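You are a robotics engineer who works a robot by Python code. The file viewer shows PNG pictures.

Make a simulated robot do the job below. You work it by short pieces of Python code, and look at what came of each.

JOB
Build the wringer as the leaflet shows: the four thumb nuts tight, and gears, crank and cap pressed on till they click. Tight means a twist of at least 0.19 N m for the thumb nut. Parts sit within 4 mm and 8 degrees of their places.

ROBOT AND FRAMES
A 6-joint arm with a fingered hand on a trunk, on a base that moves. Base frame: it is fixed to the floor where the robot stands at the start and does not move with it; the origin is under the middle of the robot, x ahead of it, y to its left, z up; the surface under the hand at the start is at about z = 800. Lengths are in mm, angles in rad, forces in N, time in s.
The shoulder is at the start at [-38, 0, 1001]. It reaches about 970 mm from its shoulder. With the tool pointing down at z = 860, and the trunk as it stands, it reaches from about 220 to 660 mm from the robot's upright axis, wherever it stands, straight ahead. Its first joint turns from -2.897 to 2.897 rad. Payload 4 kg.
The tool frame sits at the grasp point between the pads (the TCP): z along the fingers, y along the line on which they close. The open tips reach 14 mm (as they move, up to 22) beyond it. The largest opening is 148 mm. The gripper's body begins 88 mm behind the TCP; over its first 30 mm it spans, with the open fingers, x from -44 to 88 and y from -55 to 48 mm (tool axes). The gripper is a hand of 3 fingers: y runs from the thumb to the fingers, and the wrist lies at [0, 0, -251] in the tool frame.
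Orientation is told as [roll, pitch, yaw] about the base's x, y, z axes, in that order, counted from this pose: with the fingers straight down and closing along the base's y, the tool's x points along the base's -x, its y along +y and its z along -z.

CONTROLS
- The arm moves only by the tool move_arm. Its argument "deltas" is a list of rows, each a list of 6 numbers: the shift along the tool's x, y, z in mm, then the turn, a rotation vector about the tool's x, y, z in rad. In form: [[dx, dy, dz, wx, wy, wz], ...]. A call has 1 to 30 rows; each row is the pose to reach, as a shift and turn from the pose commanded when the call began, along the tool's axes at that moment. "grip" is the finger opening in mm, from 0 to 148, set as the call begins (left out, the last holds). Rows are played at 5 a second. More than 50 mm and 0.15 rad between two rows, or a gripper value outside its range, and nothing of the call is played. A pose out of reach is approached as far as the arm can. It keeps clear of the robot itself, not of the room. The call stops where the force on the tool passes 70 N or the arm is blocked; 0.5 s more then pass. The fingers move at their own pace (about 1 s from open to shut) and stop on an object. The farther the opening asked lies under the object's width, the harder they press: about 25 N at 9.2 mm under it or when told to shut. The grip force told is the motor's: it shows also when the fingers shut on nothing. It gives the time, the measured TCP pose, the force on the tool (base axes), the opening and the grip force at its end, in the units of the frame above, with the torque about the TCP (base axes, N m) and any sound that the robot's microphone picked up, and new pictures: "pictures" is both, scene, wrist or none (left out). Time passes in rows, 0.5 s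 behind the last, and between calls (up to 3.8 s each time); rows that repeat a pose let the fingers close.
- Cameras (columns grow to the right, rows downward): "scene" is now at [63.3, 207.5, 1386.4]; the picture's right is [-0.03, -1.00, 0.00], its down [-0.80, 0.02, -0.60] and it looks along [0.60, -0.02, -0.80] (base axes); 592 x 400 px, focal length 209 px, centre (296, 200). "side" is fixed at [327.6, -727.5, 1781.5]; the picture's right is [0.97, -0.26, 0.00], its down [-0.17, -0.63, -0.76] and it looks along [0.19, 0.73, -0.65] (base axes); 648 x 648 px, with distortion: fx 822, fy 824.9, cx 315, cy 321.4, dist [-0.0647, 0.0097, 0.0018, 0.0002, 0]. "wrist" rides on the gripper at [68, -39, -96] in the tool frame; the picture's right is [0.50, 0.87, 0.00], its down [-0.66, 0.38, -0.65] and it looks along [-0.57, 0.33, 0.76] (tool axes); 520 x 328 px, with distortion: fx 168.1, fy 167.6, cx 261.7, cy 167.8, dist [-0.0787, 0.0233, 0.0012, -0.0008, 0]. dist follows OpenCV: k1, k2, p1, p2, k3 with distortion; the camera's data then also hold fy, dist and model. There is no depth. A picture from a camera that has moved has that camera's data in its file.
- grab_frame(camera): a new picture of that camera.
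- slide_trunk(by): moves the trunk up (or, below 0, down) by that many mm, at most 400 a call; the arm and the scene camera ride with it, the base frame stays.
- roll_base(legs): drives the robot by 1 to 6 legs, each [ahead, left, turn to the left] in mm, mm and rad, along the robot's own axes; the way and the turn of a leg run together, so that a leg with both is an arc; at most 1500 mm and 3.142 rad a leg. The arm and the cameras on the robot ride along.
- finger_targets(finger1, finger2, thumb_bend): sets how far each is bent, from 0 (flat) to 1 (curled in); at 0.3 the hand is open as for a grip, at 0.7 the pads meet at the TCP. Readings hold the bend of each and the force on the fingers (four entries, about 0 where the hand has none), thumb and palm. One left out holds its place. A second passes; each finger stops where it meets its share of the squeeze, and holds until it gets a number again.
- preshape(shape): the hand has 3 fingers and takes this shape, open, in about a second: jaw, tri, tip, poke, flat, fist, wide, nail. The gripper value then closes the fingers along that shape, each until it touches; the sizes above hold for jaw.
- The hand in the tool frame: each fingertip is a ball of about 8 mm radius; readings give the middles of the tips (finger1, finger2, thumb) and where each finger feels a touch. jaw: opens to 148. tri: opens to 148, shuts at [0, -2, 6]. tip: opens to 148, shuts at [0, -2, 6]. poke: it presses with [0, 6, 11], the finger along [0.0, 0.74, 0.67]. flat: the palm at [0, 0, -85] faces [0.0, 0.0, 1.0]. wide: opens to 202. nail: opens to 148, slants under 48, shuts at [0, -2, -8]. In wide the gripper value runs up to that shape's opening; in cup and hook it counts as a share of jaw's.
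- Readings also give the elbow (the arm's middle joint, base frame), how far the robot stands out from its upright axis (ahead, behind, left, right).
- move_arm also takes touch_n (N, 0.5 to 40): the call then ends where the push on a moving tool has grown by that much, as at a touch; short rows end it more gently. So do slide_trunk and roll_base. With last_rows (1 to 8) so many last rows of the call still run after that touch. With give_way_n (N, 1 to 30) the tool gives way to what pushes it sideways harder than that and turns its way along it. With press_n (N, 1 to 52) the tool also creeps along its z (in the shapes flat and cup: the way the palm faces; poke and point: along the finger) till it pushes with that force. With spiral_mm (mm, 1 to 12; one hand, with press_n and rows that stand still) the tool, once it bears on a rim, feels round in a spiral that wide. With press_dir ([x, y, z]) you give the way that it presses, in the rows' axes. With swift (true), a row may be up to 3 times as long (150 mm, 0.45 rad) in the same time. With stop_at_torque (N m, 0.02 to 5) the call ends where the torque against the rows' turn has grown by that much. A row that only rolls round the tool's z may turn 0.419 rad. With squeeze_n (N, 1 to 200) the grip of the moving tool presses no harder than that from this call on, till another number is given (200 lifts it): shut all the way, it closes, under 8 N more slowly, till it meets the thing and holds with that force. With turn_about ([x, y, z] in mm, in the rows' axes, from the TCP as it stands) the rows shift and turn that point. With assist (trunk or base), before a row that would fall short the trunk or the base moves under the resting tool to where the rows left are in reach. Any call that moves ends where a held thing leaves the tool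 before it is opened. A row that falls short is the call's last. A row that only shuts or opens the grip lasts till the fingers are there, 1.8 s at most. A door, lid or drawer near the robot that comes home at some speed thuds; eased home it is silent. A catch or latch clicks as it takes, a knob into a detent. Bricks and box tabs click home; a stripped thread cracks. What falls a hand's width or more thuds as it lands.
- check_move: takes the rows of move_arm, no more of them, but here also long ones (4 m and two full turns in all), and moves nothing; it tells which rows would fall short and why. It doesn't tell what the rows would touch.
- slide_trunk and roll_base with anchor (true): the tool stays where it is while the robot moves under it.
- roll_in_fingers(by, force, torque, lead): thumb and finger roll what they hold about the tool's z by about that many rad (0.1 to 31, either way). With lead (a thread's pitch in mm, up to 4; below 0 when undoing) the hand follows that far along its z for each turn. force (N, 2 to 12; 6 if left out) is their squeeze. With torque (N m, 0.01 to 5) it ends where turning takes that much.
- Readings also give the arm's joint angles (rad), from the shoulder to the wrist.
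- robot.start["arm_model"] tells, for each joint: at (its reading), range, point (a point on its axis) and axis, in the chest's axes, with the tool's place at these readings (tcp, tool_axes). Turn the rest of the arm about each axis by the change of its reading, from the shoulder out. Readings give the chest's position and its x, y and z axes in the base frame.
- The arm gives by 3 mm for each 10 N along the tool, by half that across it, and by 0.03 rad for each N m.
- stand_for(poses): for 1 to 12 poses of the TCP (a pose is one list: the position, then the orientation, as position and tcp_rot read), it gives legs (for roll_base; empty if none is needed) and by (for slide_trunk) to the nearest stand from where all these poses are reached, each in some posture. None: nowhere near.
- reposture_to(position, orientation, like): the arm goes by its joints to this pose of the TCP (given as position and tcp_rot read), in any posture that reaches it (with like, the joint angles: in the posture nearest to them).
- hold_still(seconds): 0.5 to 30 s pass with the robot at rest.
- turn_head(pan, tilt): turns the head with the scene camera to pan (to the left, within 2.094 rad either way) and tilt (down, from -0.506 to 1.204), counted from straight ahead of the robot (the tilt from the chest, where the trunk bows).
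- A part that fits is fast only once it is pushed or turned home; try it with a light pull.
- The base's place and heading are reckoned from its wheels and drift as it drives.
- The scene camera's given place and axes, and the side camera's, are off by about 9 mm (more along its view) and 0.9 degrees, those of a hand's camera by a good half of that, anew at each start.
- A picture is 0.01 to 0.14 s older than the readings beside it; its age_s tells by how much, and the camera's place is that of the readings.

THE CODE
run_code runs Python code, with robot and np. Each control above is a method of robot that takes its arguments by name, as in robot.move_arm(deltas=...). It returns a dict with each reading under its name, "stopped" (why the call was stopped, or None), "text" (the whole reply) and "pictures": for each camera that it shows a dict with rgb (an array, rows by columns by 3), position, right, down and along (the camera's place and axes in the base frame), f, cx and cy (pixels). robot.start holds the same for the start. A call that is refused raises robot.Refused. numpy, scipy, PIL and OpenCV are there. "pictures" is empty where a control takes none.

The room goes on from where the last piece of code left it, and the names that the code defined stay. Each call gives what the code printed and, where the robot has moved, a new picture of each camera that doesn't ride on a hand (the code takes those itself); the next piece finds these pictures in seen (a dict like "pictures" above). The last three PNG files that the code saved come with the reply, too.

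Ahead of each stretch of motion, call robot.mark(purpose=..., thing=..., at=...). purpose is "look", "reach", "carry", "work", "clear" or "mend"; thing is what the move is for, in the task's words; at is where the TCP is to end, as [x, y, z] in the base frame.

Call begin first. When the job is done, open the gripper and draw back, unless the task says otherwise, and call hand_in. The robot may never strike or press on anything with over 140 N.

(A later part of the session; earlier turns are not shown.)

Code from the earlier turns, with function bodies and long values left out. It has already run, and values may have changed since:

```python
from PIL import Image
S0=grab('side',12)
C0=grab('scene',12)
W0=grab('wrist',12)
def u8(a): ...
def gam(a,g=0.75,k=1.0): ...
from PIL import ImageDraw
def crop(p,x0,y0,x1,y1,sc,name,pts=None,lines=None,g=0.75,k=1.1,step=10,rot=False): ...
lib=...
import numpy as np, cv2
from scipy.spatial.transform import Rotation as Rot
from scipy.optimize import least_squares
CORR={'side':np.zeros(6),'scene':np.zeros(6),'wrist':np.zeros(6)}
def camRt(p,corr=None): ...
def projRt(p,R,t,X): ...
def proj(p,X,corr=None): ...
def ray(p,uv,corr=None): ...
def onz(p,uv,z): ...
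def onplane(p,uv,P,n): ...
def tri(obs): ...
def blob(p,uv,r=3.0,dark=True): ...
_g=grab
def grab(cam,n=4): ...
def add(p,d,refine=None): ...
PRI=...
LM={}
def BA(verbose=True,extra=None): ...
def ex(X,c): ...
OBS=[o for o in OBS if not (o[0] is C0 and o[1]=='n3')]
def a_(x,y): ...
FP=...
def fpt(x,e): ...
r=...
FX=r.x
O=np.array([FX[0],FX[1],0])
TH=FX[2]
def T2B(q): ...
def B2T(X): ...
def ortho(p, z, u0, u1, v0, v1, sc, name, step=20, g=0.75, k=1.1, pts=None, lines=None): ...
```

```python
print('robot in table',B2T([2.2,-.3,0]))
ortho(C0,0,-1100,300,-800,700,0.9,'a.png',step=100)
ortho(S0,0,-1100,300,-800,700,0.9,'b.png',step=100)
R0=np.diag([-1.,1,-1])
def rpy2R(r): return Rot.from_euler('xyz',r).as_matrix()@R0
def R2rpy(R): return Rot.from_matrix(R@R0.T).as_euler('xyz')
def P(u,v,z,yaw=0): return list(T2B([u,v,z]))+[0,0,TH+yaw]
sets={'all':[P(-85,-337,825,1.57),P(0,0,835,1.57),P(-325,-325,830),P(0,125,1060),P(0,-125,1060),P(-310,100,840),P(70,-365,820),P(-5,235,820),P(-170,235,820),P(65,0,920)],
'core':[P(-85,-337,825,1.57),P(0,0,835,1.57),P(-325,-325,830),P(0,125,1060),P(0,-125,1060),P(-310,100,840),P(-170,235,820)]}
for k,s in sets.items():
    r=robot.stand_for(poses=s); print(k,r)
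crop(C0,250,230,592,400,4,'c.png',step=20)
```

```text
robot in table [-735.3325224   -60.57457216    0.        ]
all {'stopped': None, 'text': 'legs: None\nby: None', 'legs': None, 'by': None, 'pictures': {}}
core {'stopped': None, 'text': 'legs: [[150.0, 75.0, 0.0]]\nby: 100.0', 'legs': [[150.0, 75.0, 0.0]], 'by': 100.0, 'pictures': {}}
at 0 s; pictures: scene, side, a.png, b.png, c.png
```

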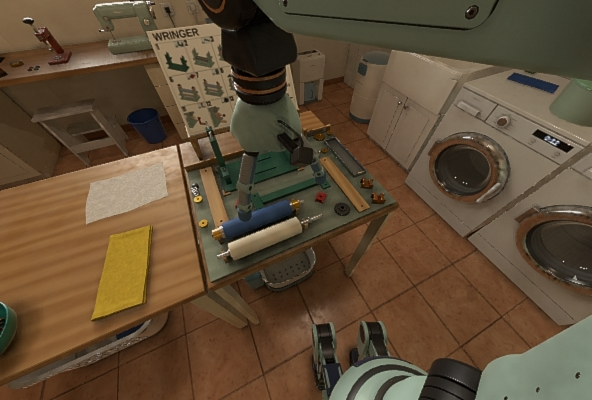

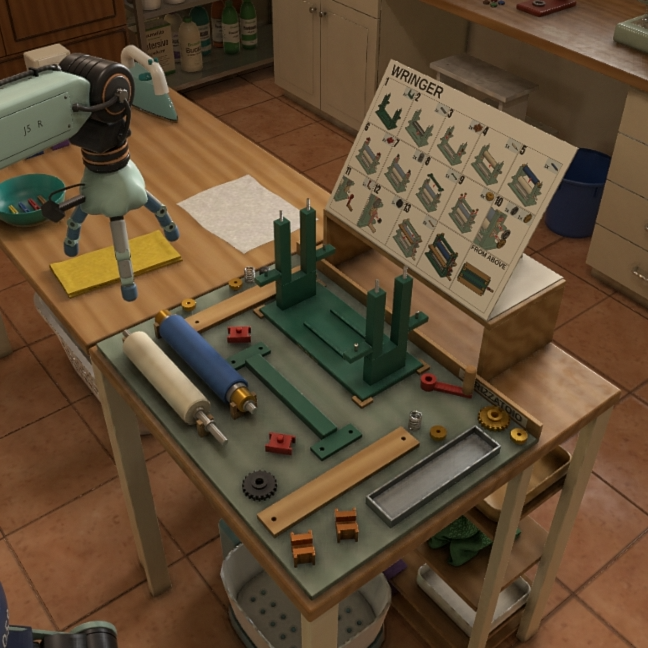

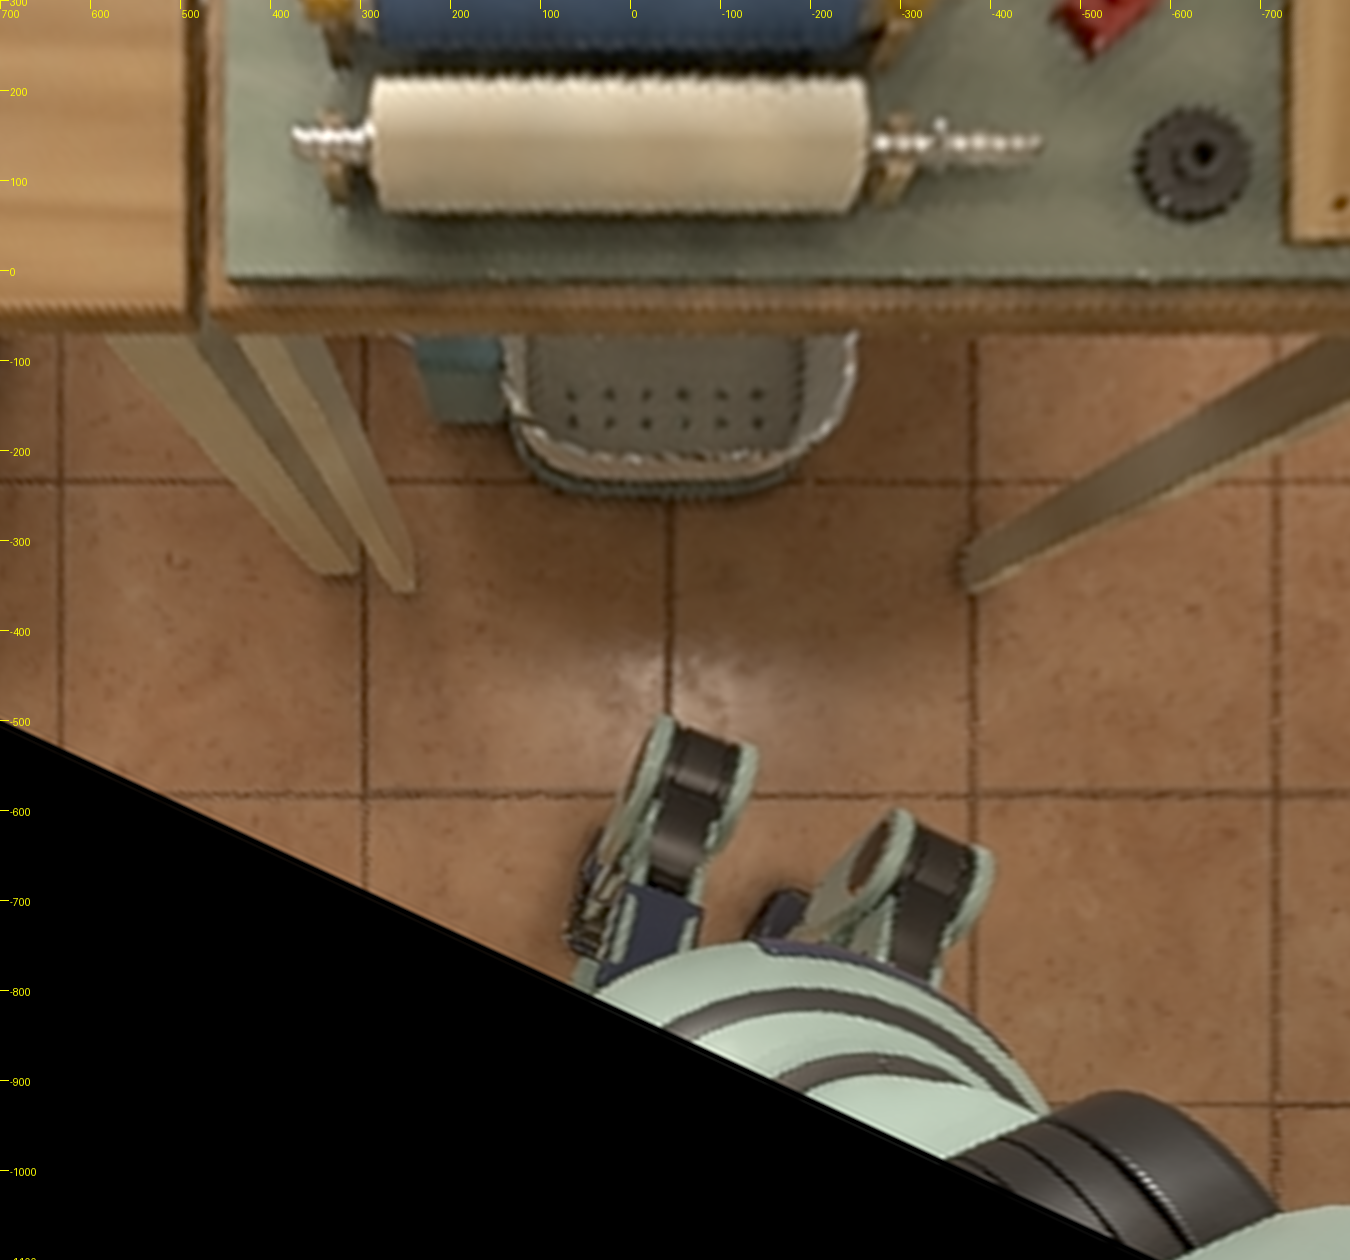

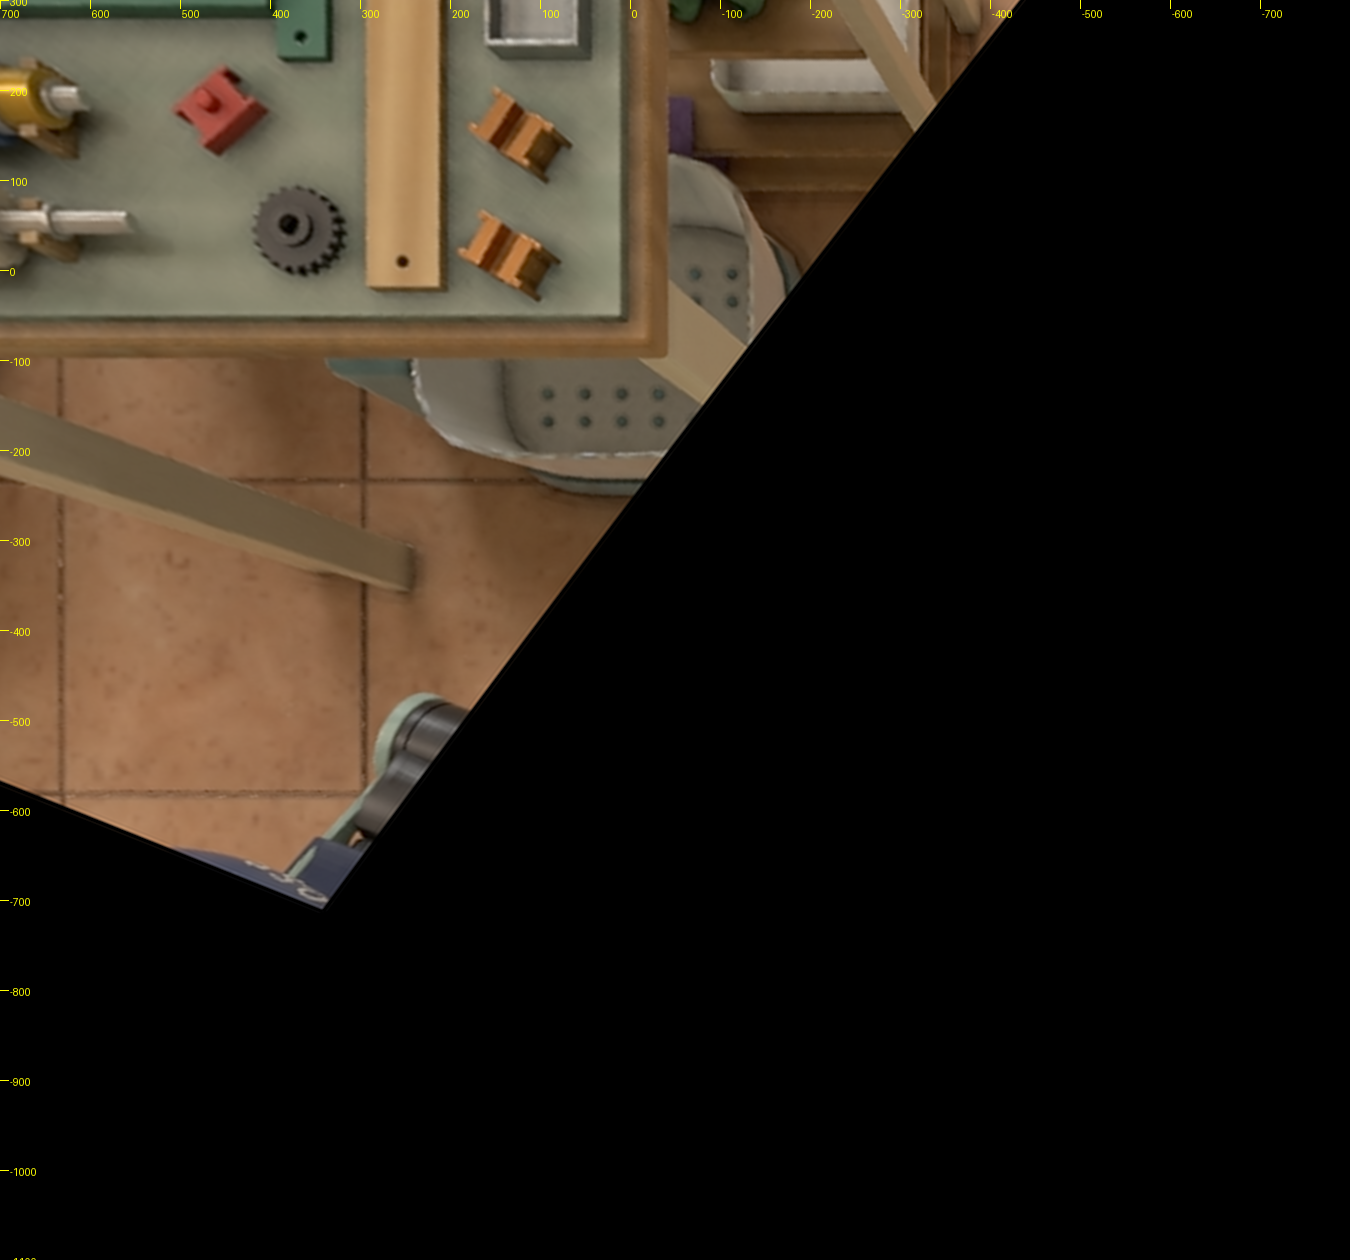

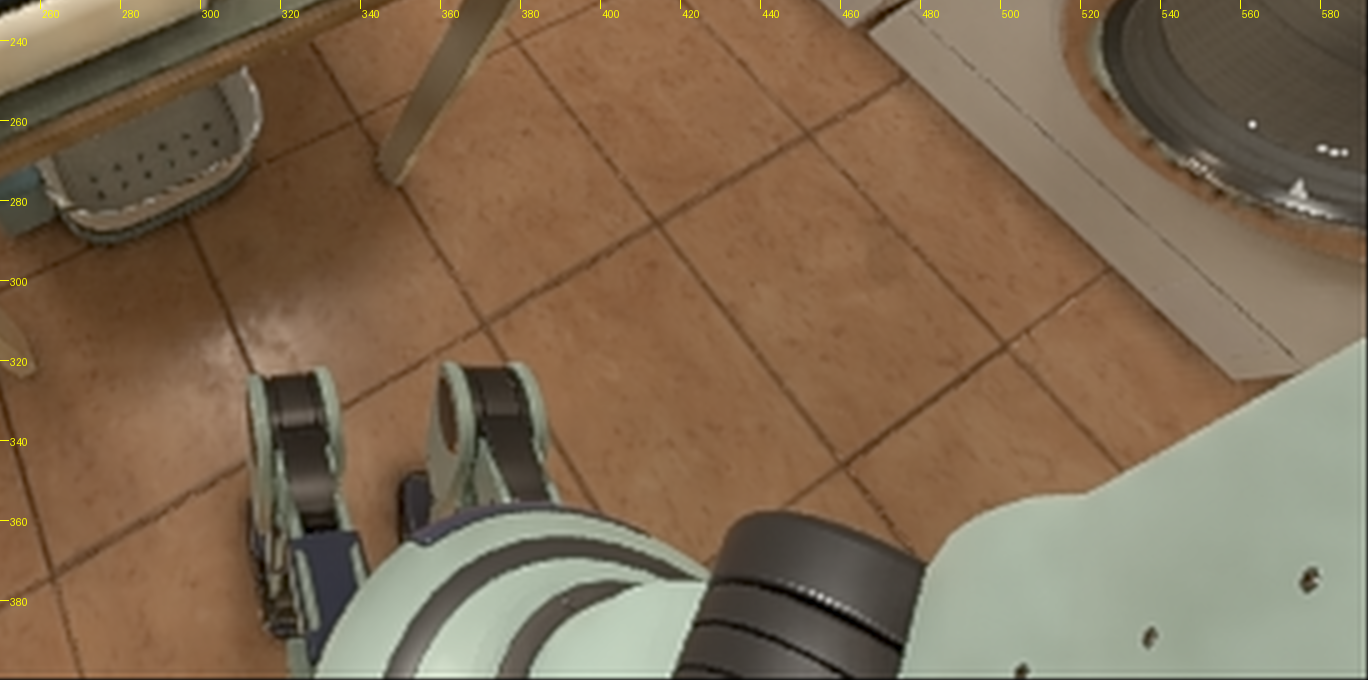

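```python
AM=robot.start['arm_model']; AT=np.array(AM['at']); RG=np.array(AM['range']); JP=np.array(AM['point']); JA=np.array(AM['axis'])
IDX=[0,1,3,4,5,6]
print(AM['tool_axes'])
TA=np.array(AM['tool_axes']).T
def fk(q,chest=None,pts=False):
    R=np.eye(3); t=np.zeros(3); L=[]; AX=[]
    for i in IDX:
        L.append(R@JP[i]+t); AX.append(R@JA[i]/np.linalg.norm(JA[i]))
        Ri=Rot.from_rotvec(JA[i]/np.linalg.norm(JA[i])*(q[i]-AT[i])).as_matrix()
        t=t+R@(JP[i]-Ri@JP[i]); R=R@Ri
    p=R@np.array(AM['tcp'])+t; Rt=R@TA; L=np.array(L); AX=np.array(AX)
    if chest is not None:
        cp,cR=chest; p=cR@p+cp; Rt=cR@Rt; L=L@cR.T+cp; AX=AX@cR.T
    return (p,Rt,L,AX) if pts else (p,Rt)
def chest_of(r): return np.array(r['chest position']),np.array(r['chest axes']).T
ch=chest_of(robot.start); print(fk(AT,ch))
def ik(p,R,chest,q0):
    q=np.array(q0,float)
    for it in range(80):
        pp,RR,L,AX=fk(q,chest,True)
        e=np.r_[(p-pp)/300,Rot.from_matrix(R@RR.T).as_rotvec()]
        if np.abs(e).max()<1e-4: break
        J=np.vstack([np.cross(AX,pp-L).T/300,AX.T])
        dq=np.linalg.solve(J.T@J+1e-4*np.eye(6),J.T@e); dq*=min(1,0.3/np.abs(dq).max())
        q[IDX]+=dq; q[[1,3]]=np.clip(q[[1,3]],RG[[1,3],0],RG[[1,3],1])
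    return q,np.linalg.norm(e)*300
def Rz(a): return Rot.from_euler('z',a).as_matrix()
def Rx(a): return Rot.from_euler('x',a).as_matrix()
def Ry(a): return Rot.from_euler('y',a).as_matrix()
# work in table frame
def chestT(u,v,h,dz=0): return np.array([u,v,0])+Rz(h)@(ch[0]-[2.2,-.3,-dz]),Rz(h)@ch[1]
Rh=Rx(np.pi/2)@R0   # tool z -> +v
print(Rh)
poses={'tray':([-85,-337,825],Rz(1.57)@R0),'trayP':([0,0,835],Rz(1.57)@R0),'brg':([-325,-325,830],R0),'hiL':([0,125,1070],R0),'hiR':([0,-125,1070],R0),'white':([-310,100,840],R0),'n4':([70,-365,820],R0),'cap':([-5,235,820],R0),'gB':([-304,-191,820],R0),'gBup':([-304,-191,900],R0),'red':([-232,-148,820],R0),'bd':([65,0,920],Rz(1.57)@R0),'press':([0,-150,900],Rh@Rz(1.57)),'press0':([0,-230,900],Rh@Rz(1.57)),'pressU':([0,-150,950],Rh@Rz(1.57))}
for st in [(-510,-110,0,0),(-510,-110,0,80),(-520,-150,0,80),(-510,-110,-0.405,80)]:
    print(st); c=chestT(*st)
    for k,(p,R) in poses.items():
        q0=np.array([0,.5,0,1.3,0,1.3,0]) if 'press' not in k else np.array([.5,.8,0,1.0,1.3,1.5,0])
        q,e=ik(np.array(p,float),R,c,q0); print('  ',k,q[IDX].round(2),round(e,1))
```

```text
[[-0.9806, 0.0, -0.1961], [0.0, 1.0, 0.0], [0.1961, 0.0, -0.9806]]
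(array([ 302.17734,  248.7    , 1123.2478 ]), array([[-1.00001196,  0.        ,  0.00009806],
       [ 0.        ,  1.        ,  0.        ],
       [-0.00009806,  0.        , -1.00001196]]))
[[-1.  0.  0.]
 [ 0.  0.  1.]
 [ 0.  1. -0.]]
(-510, -110, 0, 0)
   tray [ 0.47  0.42  1.74  0.12  0.81 -3.69] 0.0
   trayP [-0.21  0.49  1.55 -0.05  0.91 -2.9 ] 0.0
   brg [ 0.81  0.04  2.44  0.28  0.54 -2.61] 0.0
   hiL [-0.46  0.46  0.93 -0.09  1.58 -1.12] 0.0
   hiR [ 0.03  0.27  1.21  0.01  1.47 -1.6 ] 0.0
   white [-0.77  0.03  2.4  -0.25  0.58 -0.6 ] 0.0
   n4 [ 0.4   0.82  0.96  0.08  1.18 -2.  ] 0.0
   cap [-0.59  0.76  1.13 -0.12  1.09 -0.94] 0.0
   gB [ 0.34 -0.08  2.57  0.15  0.44 -2.04] 21.6
   gBup [ 0.36 -0.3   2.5   0.1   0.76 -2.  ] 0.0
   red [ 0.12  0.03  2.42  0.05  0.5  -1.74] 0.0
   bd [-0.19  0.56  1.14 -0.04  1.24 -2.94] 0.0
   press [ 0.48  0.96  1.24  1.27  1.95 -0.89] 0.0
   press0 [ 0.58  1.08  0.99  1.26  2.08 -0.78] 0.0
   pressU [ 0.49  0.87  1.28  1.29  1.97 -0.83] 0.0
(-510, -110, 0, 80)
   tray [ 0.46  0.56  1.76  0.15  0.64 -3.71] 0.0
   trayP [-0.2   0.61  1.58 -0.06  0.75 -2.9 ] 0.0
   brg [ 0.77  0.28  2.47  0.51  0.28 -2.83] 0.0
   hiL [-0.45  0.45  1.16 -0.09  1.35 -1.11] 0.0
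   hiR [ 0.03  0.29  1.4   0.01  1.25 -1.6 ] 0.0
   white [-0.74  0.26  2.44 -0.43  0.32 -0.44] 0.0
   n4 [ 0.4   0.93  0.99  0.09  1.04 -2.  ] 0.0
   cap [-0.57  0.87  1.15 -0.13  0.96 -0.93] 0.0
   gB [ 0.32  0.21  2.57  0.49  0.13 -2.37] 40.8
   gBup [ 0.34 -0.08  2.57  0.15  0.44 -2.04] 21.6
   red [ 0.12  0.27  2.44  0.1   0.24 -1.78] 0.0
   bd [-0.19  0.64  1.24 -0.04  1.07 -2.94] 0.0
   press [ 0.47  1.13  1.14  1.26  1.92 -0.96] 0.0
   press0 [ 0.57  1.26  0.86  1.25  2.05 -0.82] 0.0
   pressU [ 0.47  1.02  1.21  1.26  1.94 -0.92] 0.0
(-520, -150, 0, 80)
   tray [ 0.38  0.55  1.79  0.12  0.63 -3.62] 0.0
   trayP [-0.27  0.66  1.5  -0.07  0.8  -2.83] 0.0
   brg [ 0.65  0.24  2.52  0.51  0.25 -2.71] 0.0
   hiL [-0.5   0.55  1.   -0.1   1.42 -1.06] 0.0
   hiR [-0.05  0.32  1.35 -0.01  1.27 -1.52] 0.0
   white [-0.8   0.31  2.33 -0.39  0.38 -0.42] 0.0
   n4 [ 0.33  0.91  1.02  0.08  1.02 -1.94] 0.0
   cap [-0.62  0.97  0.95 -0.13  1.07 -0.9 ] 0.0
   gB [ 0.16  0.2   2.57  0.26  0.12 -1.99] 40.1
   gBup [ 0.17 -0.09  2.57  0.08  0.44 -1.81] 20.9
   red [-0.01  0.28  2.42 -0.01  0.25 -1.56] 0.0
   bd [-0.25  0.7   1.13 -0.05  1.12 -2.87] 0.0
   press [ 0.4   1.11  1.19  1.29  1.87 -0.97] 0.0
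   press0 [ 0.51  1.21  0.96  1.26  1.99 -0.86] 0.0
   pressU [ 0.41  1.    1.26  1.3   1.88 -0.93] 0.0
(-510, -110, -0.405, 80)
   tray [0.08 0.55 1.75 0.03 0.65 2.64] 0.0
   trayP [-0.59  0.63  1.61 -0.16  0.75  3.43] 0.0
   brg [ 0.41  0.25  2.44  0.29  0.28 -2.65] 0.0
   hiL [-0.86  0.47  1.21 -0.15  1.34 -1.09] 0.0
   hiR [-0.39  0.3   1.41 -0.08  1.25 -1.57] 0.0
   white [-1.11  0.3   2.48 -0.58  0.33 -0.32] 0.0
   n4 [ 0.01  0.93  0.96  0.    1.05 -1.98] 0.0
   cap [-0.96  0.89  1.22 -0.2   0.93 -0.9 ] 0.0
   gB [-0.03  0.21  2.57 -0.05  0.12 -1.9 ] 35.6
   gBup [-0.03 -0.08  2.57 -0.01  0.44 -1.93] 16.8
   red [-0.24  0.27  2.44 -0.2   0.24 -1.55] 0.0
   bd [-0.58  0.65  1.27 -0.12  1.06  3.37] 0.0
   press [ 0.1   1.12  1.11  1.19  1.91 -0.93] 0.0
   press0 [ 0.2   1.26  0.8   1.19  2.05 -0.79] 0.0
   pressU [ 0.1   1.01  1.19  1.2   1.92 -0.9 ] 0.0
at 0 s; pictures: none, as the robot has not moved
```

```python
tgt=T2B([-528,-113,0])[:2]-[2.2,-.3]; th=TH+0.001
V=np.array([[np.sin(th),-(1-np.cos(th))],[1-np.cos(th),np.sin(th)]])/th
al=np.linalg.solve(V,tgt); print(tgt,al)
robot.mark(purpose='reach',thing='tray',at=T2B([-85,-337,825]).round().tolist())
r=robot.roll_base(legs=[[float(al[0]),float(al[1]),float(th)]])
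print(r['text']); LAST=r
print(B2T(r['robot x, y, heading'][:2]+[0]))
W1=grab('wrist'); C1=grab('scene'); S1=grab('side')
crop(W1,0,0,520,328,3,'a.png',pts=[proj(W1,X) for X in LM.values()],step=20)
crop(C1,150,60,480,330,4.5,'b.png',pts=[proj(C1,X) for X in LM.values()],step=20)
```

```text
[211.22619037  33.44692557] [215.1057526   -9.86121101]
time: 2.0
position: [394.7, 381.9, 1122.9]
tcp_rot: [0.0, 0.001, 0.403]
contact_force: [0.6, 0.7, 0.0]
moment: [-0.01, 0.02, 0.0]
opening: 147.6
grip_force: 0.1
shape: jaw
bend: [0.3, 0.3, 0.3]
finger forces: [0.0, 0.0, 0.0, 0.0, 0.0, 0.0]
fingertips: [[70.8, 40.9, 5.6], [-70.6, 40.7, 6.6], [-0.3, -82.0, 5.3]]
joint angles: [-0.766, -0.056, 0.0, 1.571, -0.136, 1.484, -0.803]
elbow: [255.3, 62.8, 1370.7]
trunk travel left (down, up): [-150.0, 167.0]
robot x, y, heading: [218.2, 33.2, 0.401]
stands out: [385.0, 315.0, 337.0, 260.0]
chest position: [154.0, 8.1, 1006.0]
chest axes: [[0.9016, 0.3855, -0.1964], [-0.3931, 0.9195, 0.0], [0.1806, 0.0772, 0.9805]]
head pan, tilt: [-0.03, 0.929]
[-523.5909333  -114.83090308    0.        ]
at 2 s; pictures: scene, side, a.png, b.png
```

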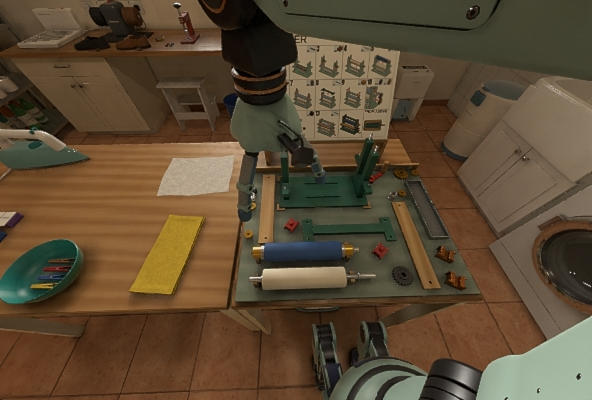

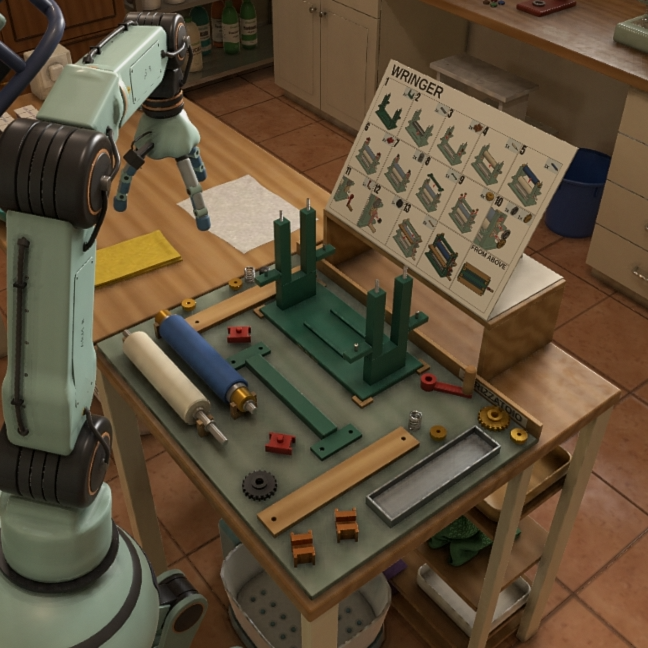

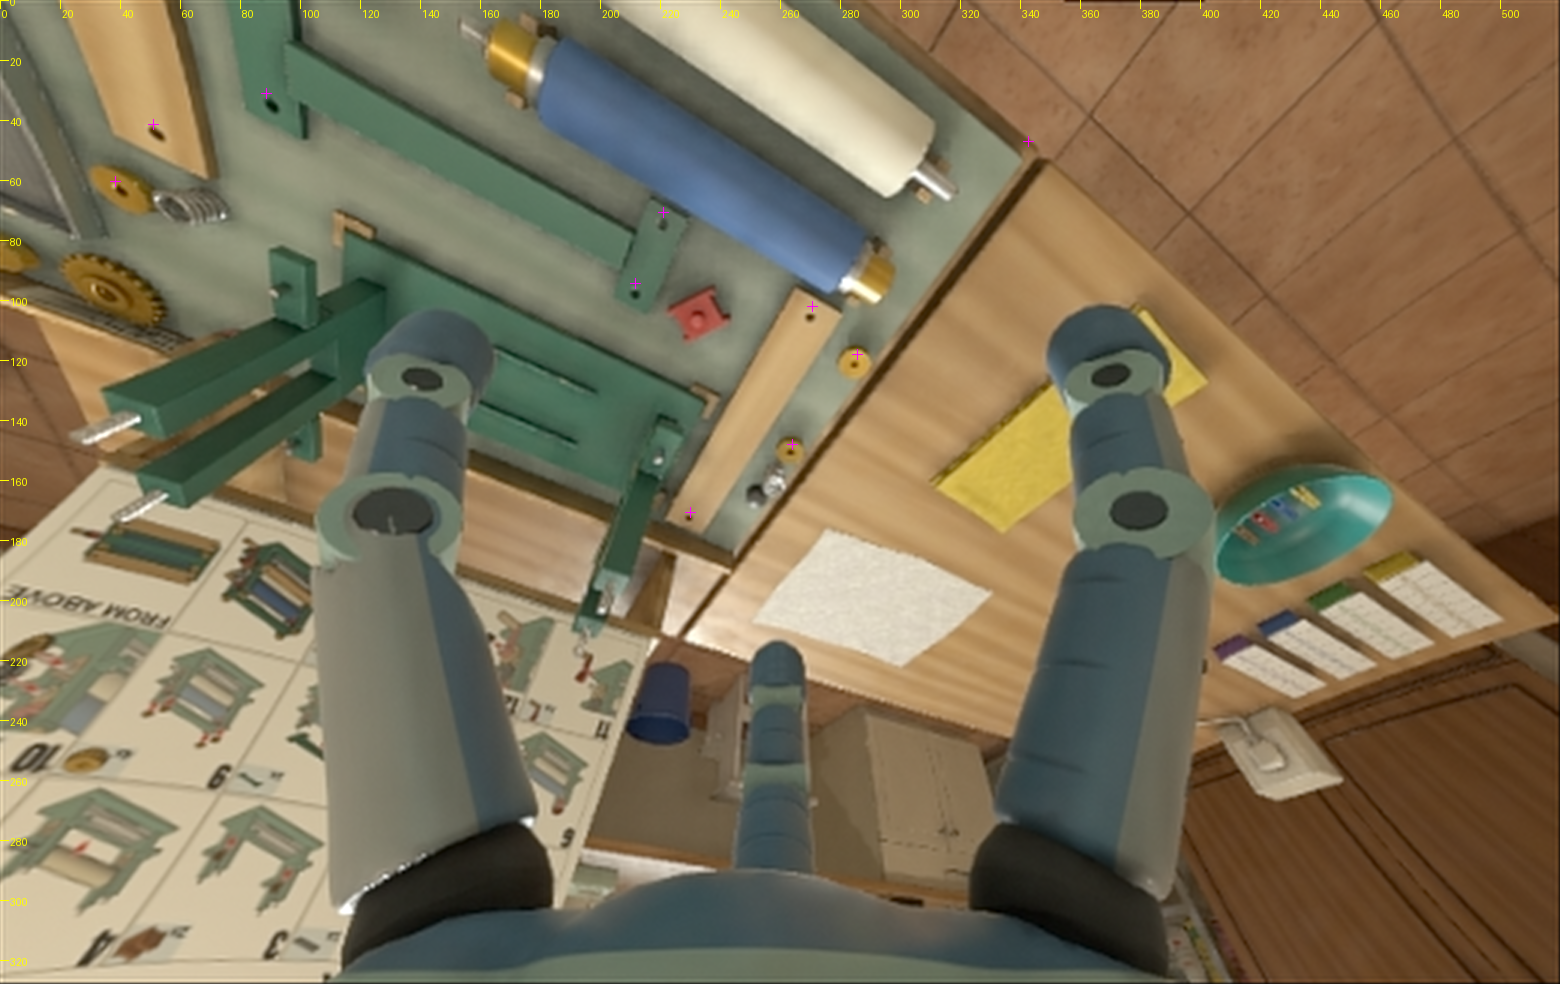

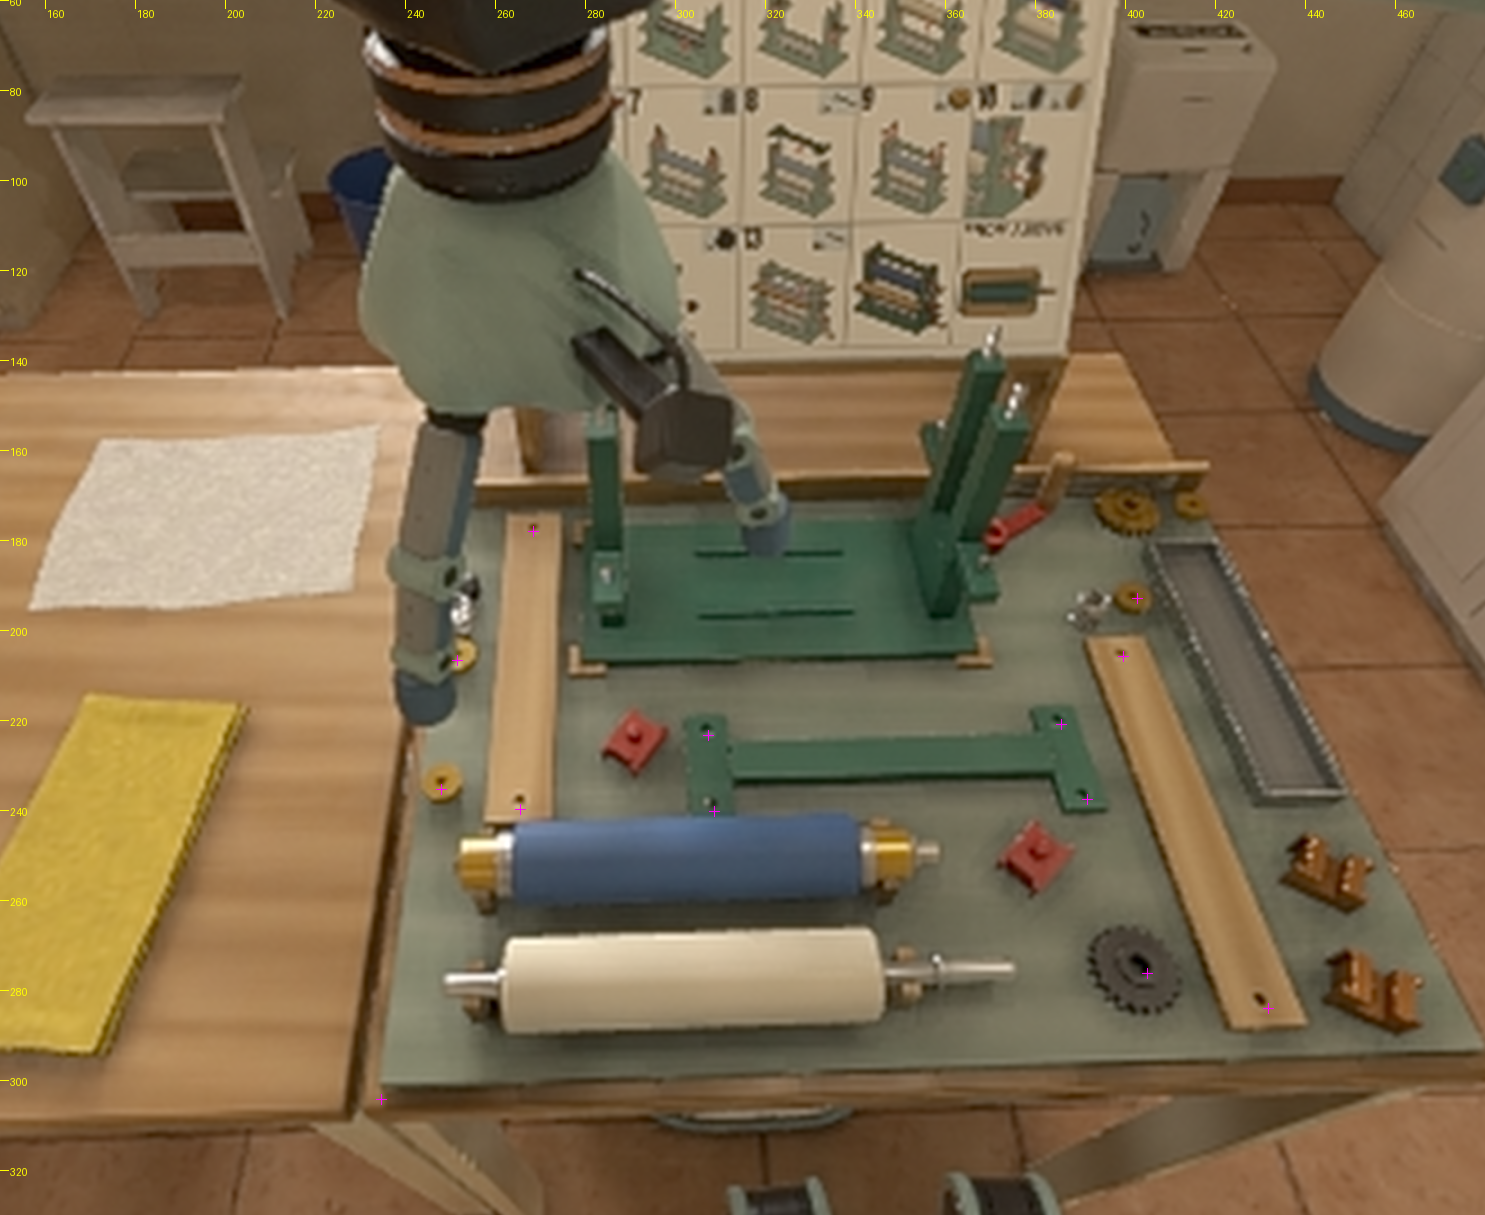

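```python
from scipy.spatial.transform import Slerp
from scipy.interpolate import CubicSpline, PchipInterpolator
def RT(): return Rz(TH)
def poseB(r=None):
    r=r or LAST; return np.array(r['position'],float),rpy2R(r['tcp_rot'])
def poseT(r=None):
    p,R=poseB(r); return B2T(p),RT().T@R
def Y(yaw): return Rz(yaw)@R0
def yawT(r=None):
    R=poseT(r)[1]; return Rot.from_matrix(R@R0.T).as_euler('xyz')
TIPS=[]
def show(r,full=False):
    global LAST; LAST=r
    p,R=poseT(r); TIPS.append((r['shape'],r['opening'],r['bend'],r['fingertips']))
    print('t',r['time'],'T',p.round(1),'rpy',yawT(r).round(3),'F',(RT().T@np.array(r['contact_force'])).round(1),'M',(RT().T@np.array(r['moment'])).round(2),'open',r['opening'],'gf',r['grip_force'],'stop',r['stopped'])
    print('   tips',r['fingertips'],'bend',r['bend'],'ff',r['finger forces'],'q',np.array(r['joint angles'])[IDX].round(2))
    known=set(robot.start.keys())|{'text','pictures'}
    for k in r:
        if k not in known: print('   ',k,r[k])
    if full: print(r['text'])
    return r
def rows_for(wps,step=40,rstep=0.13,start=None,ease=True,nmin=1):
    """wps: list of (posT,RT). smooth path through them; rows relative to start pose"""
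    p0,R_0=start or poseT()
    Ps=np.array([p0]+[np.array(w[0],float) for w in wps]); Rs=[R_0]+[w[1] for w in wps]
    seg=[max(np.linalg.norm(Ps[i+1]-Ps[i])/step,Rot.from_matrix(Rs[i].T@Rs[i+1]).magnitude()/rstep,1e-3) for i in range(len(wps))]
    s=np.r_[0,np.cumsum(seg)]
    sp=PchipInterpolator(s,Ps) if len(wps)>1 else (lambda t:Ps[0]+np.outer(t/s[-1],Ps[1]-Ps[0]))
    sl=Slerp(s,Rot.from_matrix(np.array(Rs)))
    n=max(nmin,int(np.ceil(s[-1]-1e-6)))
    while True:
        if ease and n>=3:
            w=np.r_[0.5,np.ones(n-2),0.75,0.35]
        else: w=np.ones(n)
        t=np.clip(np.cumsum(w)/w.sum()*s[-1],0,s[-1]); t[-1]=s[-1]
        pp=sp(t); RR=sl(t)
        dp=np.linalg.norm(np.diff(np.vstack([p0,pp]),axis=0),axis=1)
        Rl=Rot.concatenate([Rot.from_matrix(R_0),RR]); dr=(Rl[:-1].inv()*Rl[1:]).magnitude()
        if dp.max()<=49 and dr.max()<=0.147: break
        n+=1
    rv=(Rot.from_matrix(R_0).inv()*RR).as_rotvec()
    return np.c_[(pp-p0)@R_0,rv]
def go(wps,step=40,rstep=0.14,hold=0,ease=True,start=None,nmin=1,**kw):
    rows=rows_for(wps,step,rstep,start,ease,nmin)
    if hold: rows=np.vstack([rows]+[rows[-1]]*hold)
    assert len(rows)<=30,len(rows)
    return show(robot.move_arm(deltas=rows.round(4).tolist(),**kw))
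def chk(wps,**k):
    rows=rows_for(wps,**k); print(len(rows),robot.check_move(deltas=rows.round(4).tolist())['text'])
def mark(purpose,thing,at): robot.mark(purpose=purpose,thing=thing,at=T2B(at).round().tolist())
for p in (C0,W0): p['stand']=0
for p in (C1,W1): p['stand']=1
STAND=1
def grab(cam,n=4):
    p=_g(cam,n); p['cam']=cam; p['stand']=STAND; p['tcp']=poseB(); p['tips']=np.array(LAST['fingertips']); return p
show(LAST)
wa=[([-185,-110,1010],Y(-np.pi/2))]
chk(wa)
go(wa,grip=120)
W2=grab('wrist'); C2=grab('scene'); S2=grab('side')
crop(W2,0,0,520,328,3,'a.png',pts=[proj(W2,X) for X in LM.values()],step=20)
```

```text
t 2.0 T [-224.   136.2 1122.9] rpy [ 0.     0.001 -0.002] F [0.8 0.4 0. ] M [-0.    0.02  0.  ] open 147.6 gf 0.1 stop None
   tips [[70.8, 40.9, 5.6], [-70.6, 40.7, 6.6], [-0.3, -82.0, 5.3]] bend [0.3, 0.3, 0.3] ff [0.0, 0.0, 0.0, 0.0, 0.0, 0.0] q [-0.77 -0.06  1.57 -0.14  1.48 -0.8 ]
14 every row is in reach
fingertips at the last pose, as now bent (base frame): [[537.0, 253.0, 1005.0], [593.0, 123.0, 1005.0], [452.0, 140.0, 1005.0]]
t 4.9 T [-184.2 -109.8 1011.2] rpy [-0.002  0.007 -1.57 ] F [-0.3 -0.4 -0.3] M [-0.01 -0.01 -0.01] open 118.6 gf 0.1 stop None
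   tips [[59.0, 33.9, 5.8], [-59.0, 34.4, 6.5], [-0.5, -67.4, 6.0]] bend [0.38, 0.38, 0.38] ff [0.0, 0.0, 0.0, 0.0, 0.1, 0.1] q [-0.   -0.16  1.97  0.    1.13  0.  ]
    joints allow a turn about the tool's z of [2.967, -2.967]
at 5 s; pictures: scene, side, a.png
```

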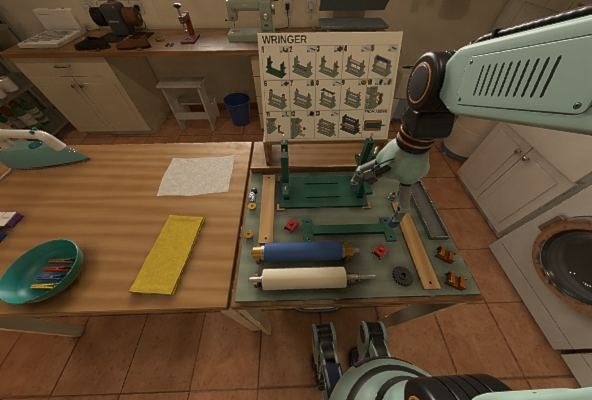

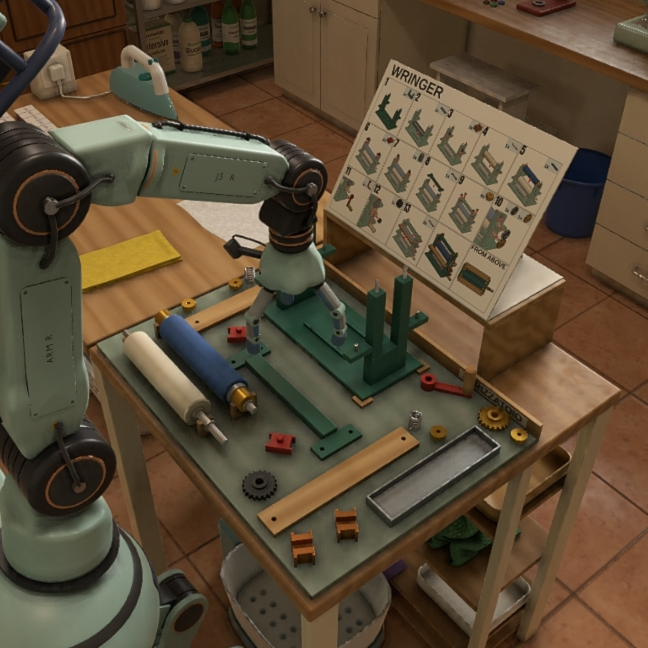

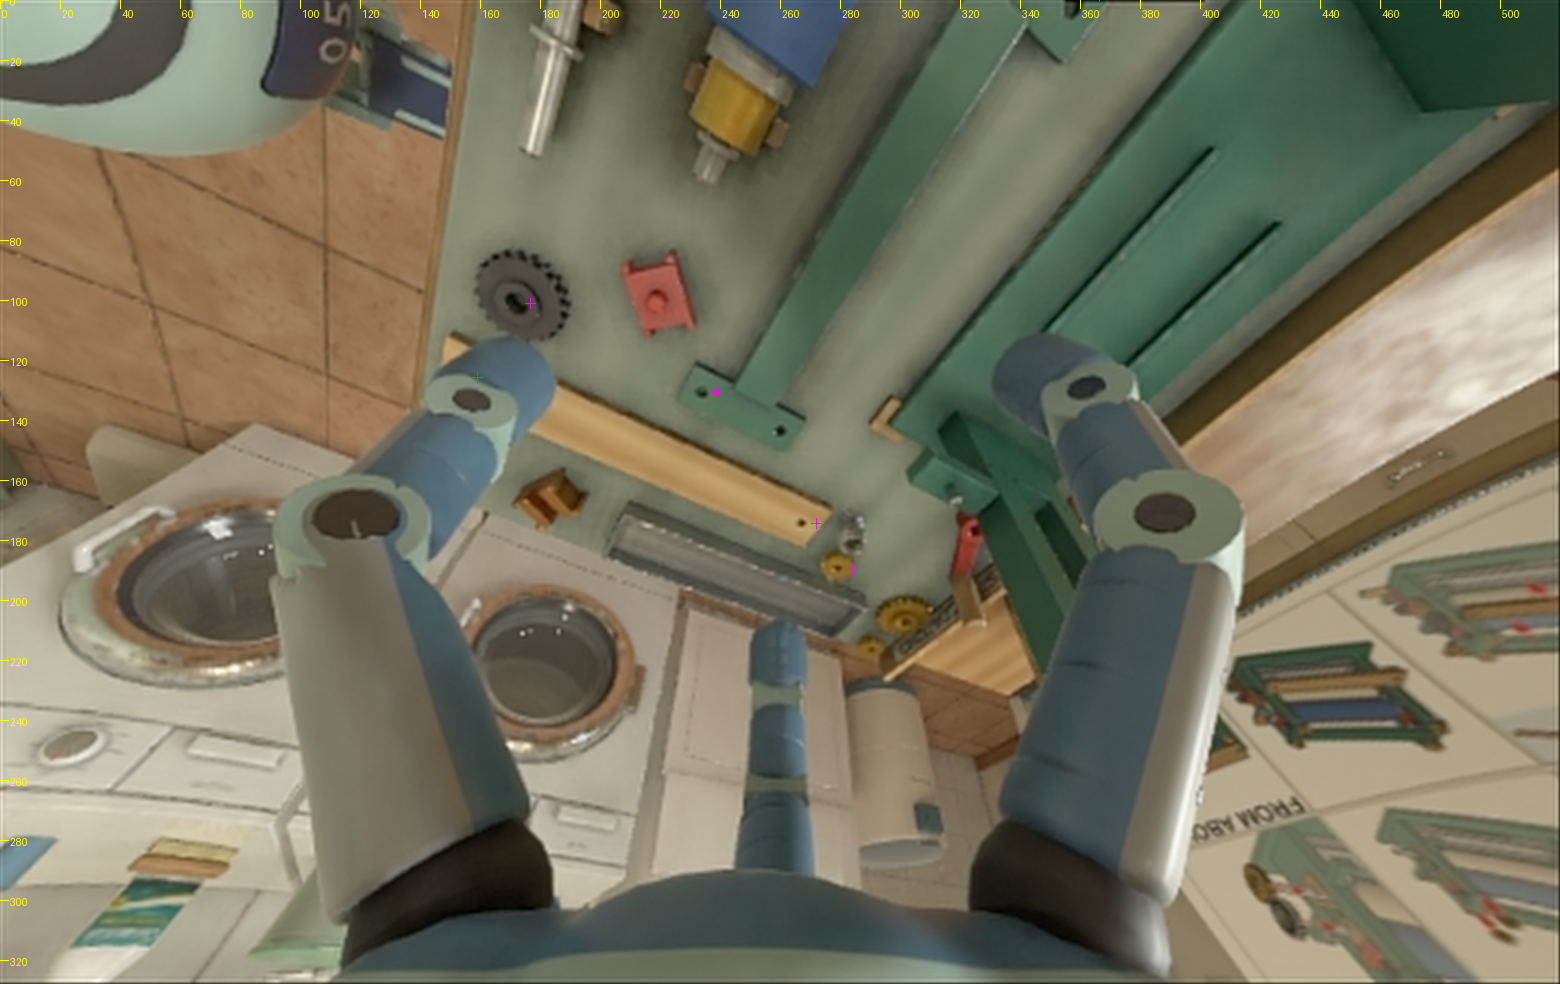

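```python
wa=[([-120,-290,975],Y(-2.6)),([-88,-348,915],Y(-np.pi))]
chk(wa)
go(wa,grip=100)
W3=grab('wrist'); C3=grab('scene'); S3=grab('side')
crop(W3,0,0,520,328,3,'a.png',pts=[proj(W3,X) for X in LM.values()],step=20)
crop(C2,230,130,480,310,6.4,'b.png',step=10)
crop(W2,140,0,420,230,5.6,'c.png',step=10)
```

```text
14 every row is in reach
fingertips at the last pose, as now bent (base frame): [[778.0, -18.0, 911.0], [669.0, -64.0, 911.0], [683.0, 53.0, 910.0]]
t 7.9 T [ -87.9 -348.2  915.8] rpy [0.007 0.001 3.14 ] F [ 0.1  0.3 -0.5] M [0.01 0.01 0.01] open 98.2 gf 0.0 stop None
   tips [[50.0, 29.3, 5.3], [-50.5, 28.8, 6.4], [0.0, -58.0, 6.6]] bend [0.43, 0.43, 0.44] ff [0.0, 0.0, 0.2, 0.0, 0.0, 0.0] q [0.49 0.33 1.61 0.1  1.03 1.03]
    joints allow a turn about the tool's z of [1.92, -4.014]
at 8 s; pictures: scene, side, a.png, b.png, c.png
```

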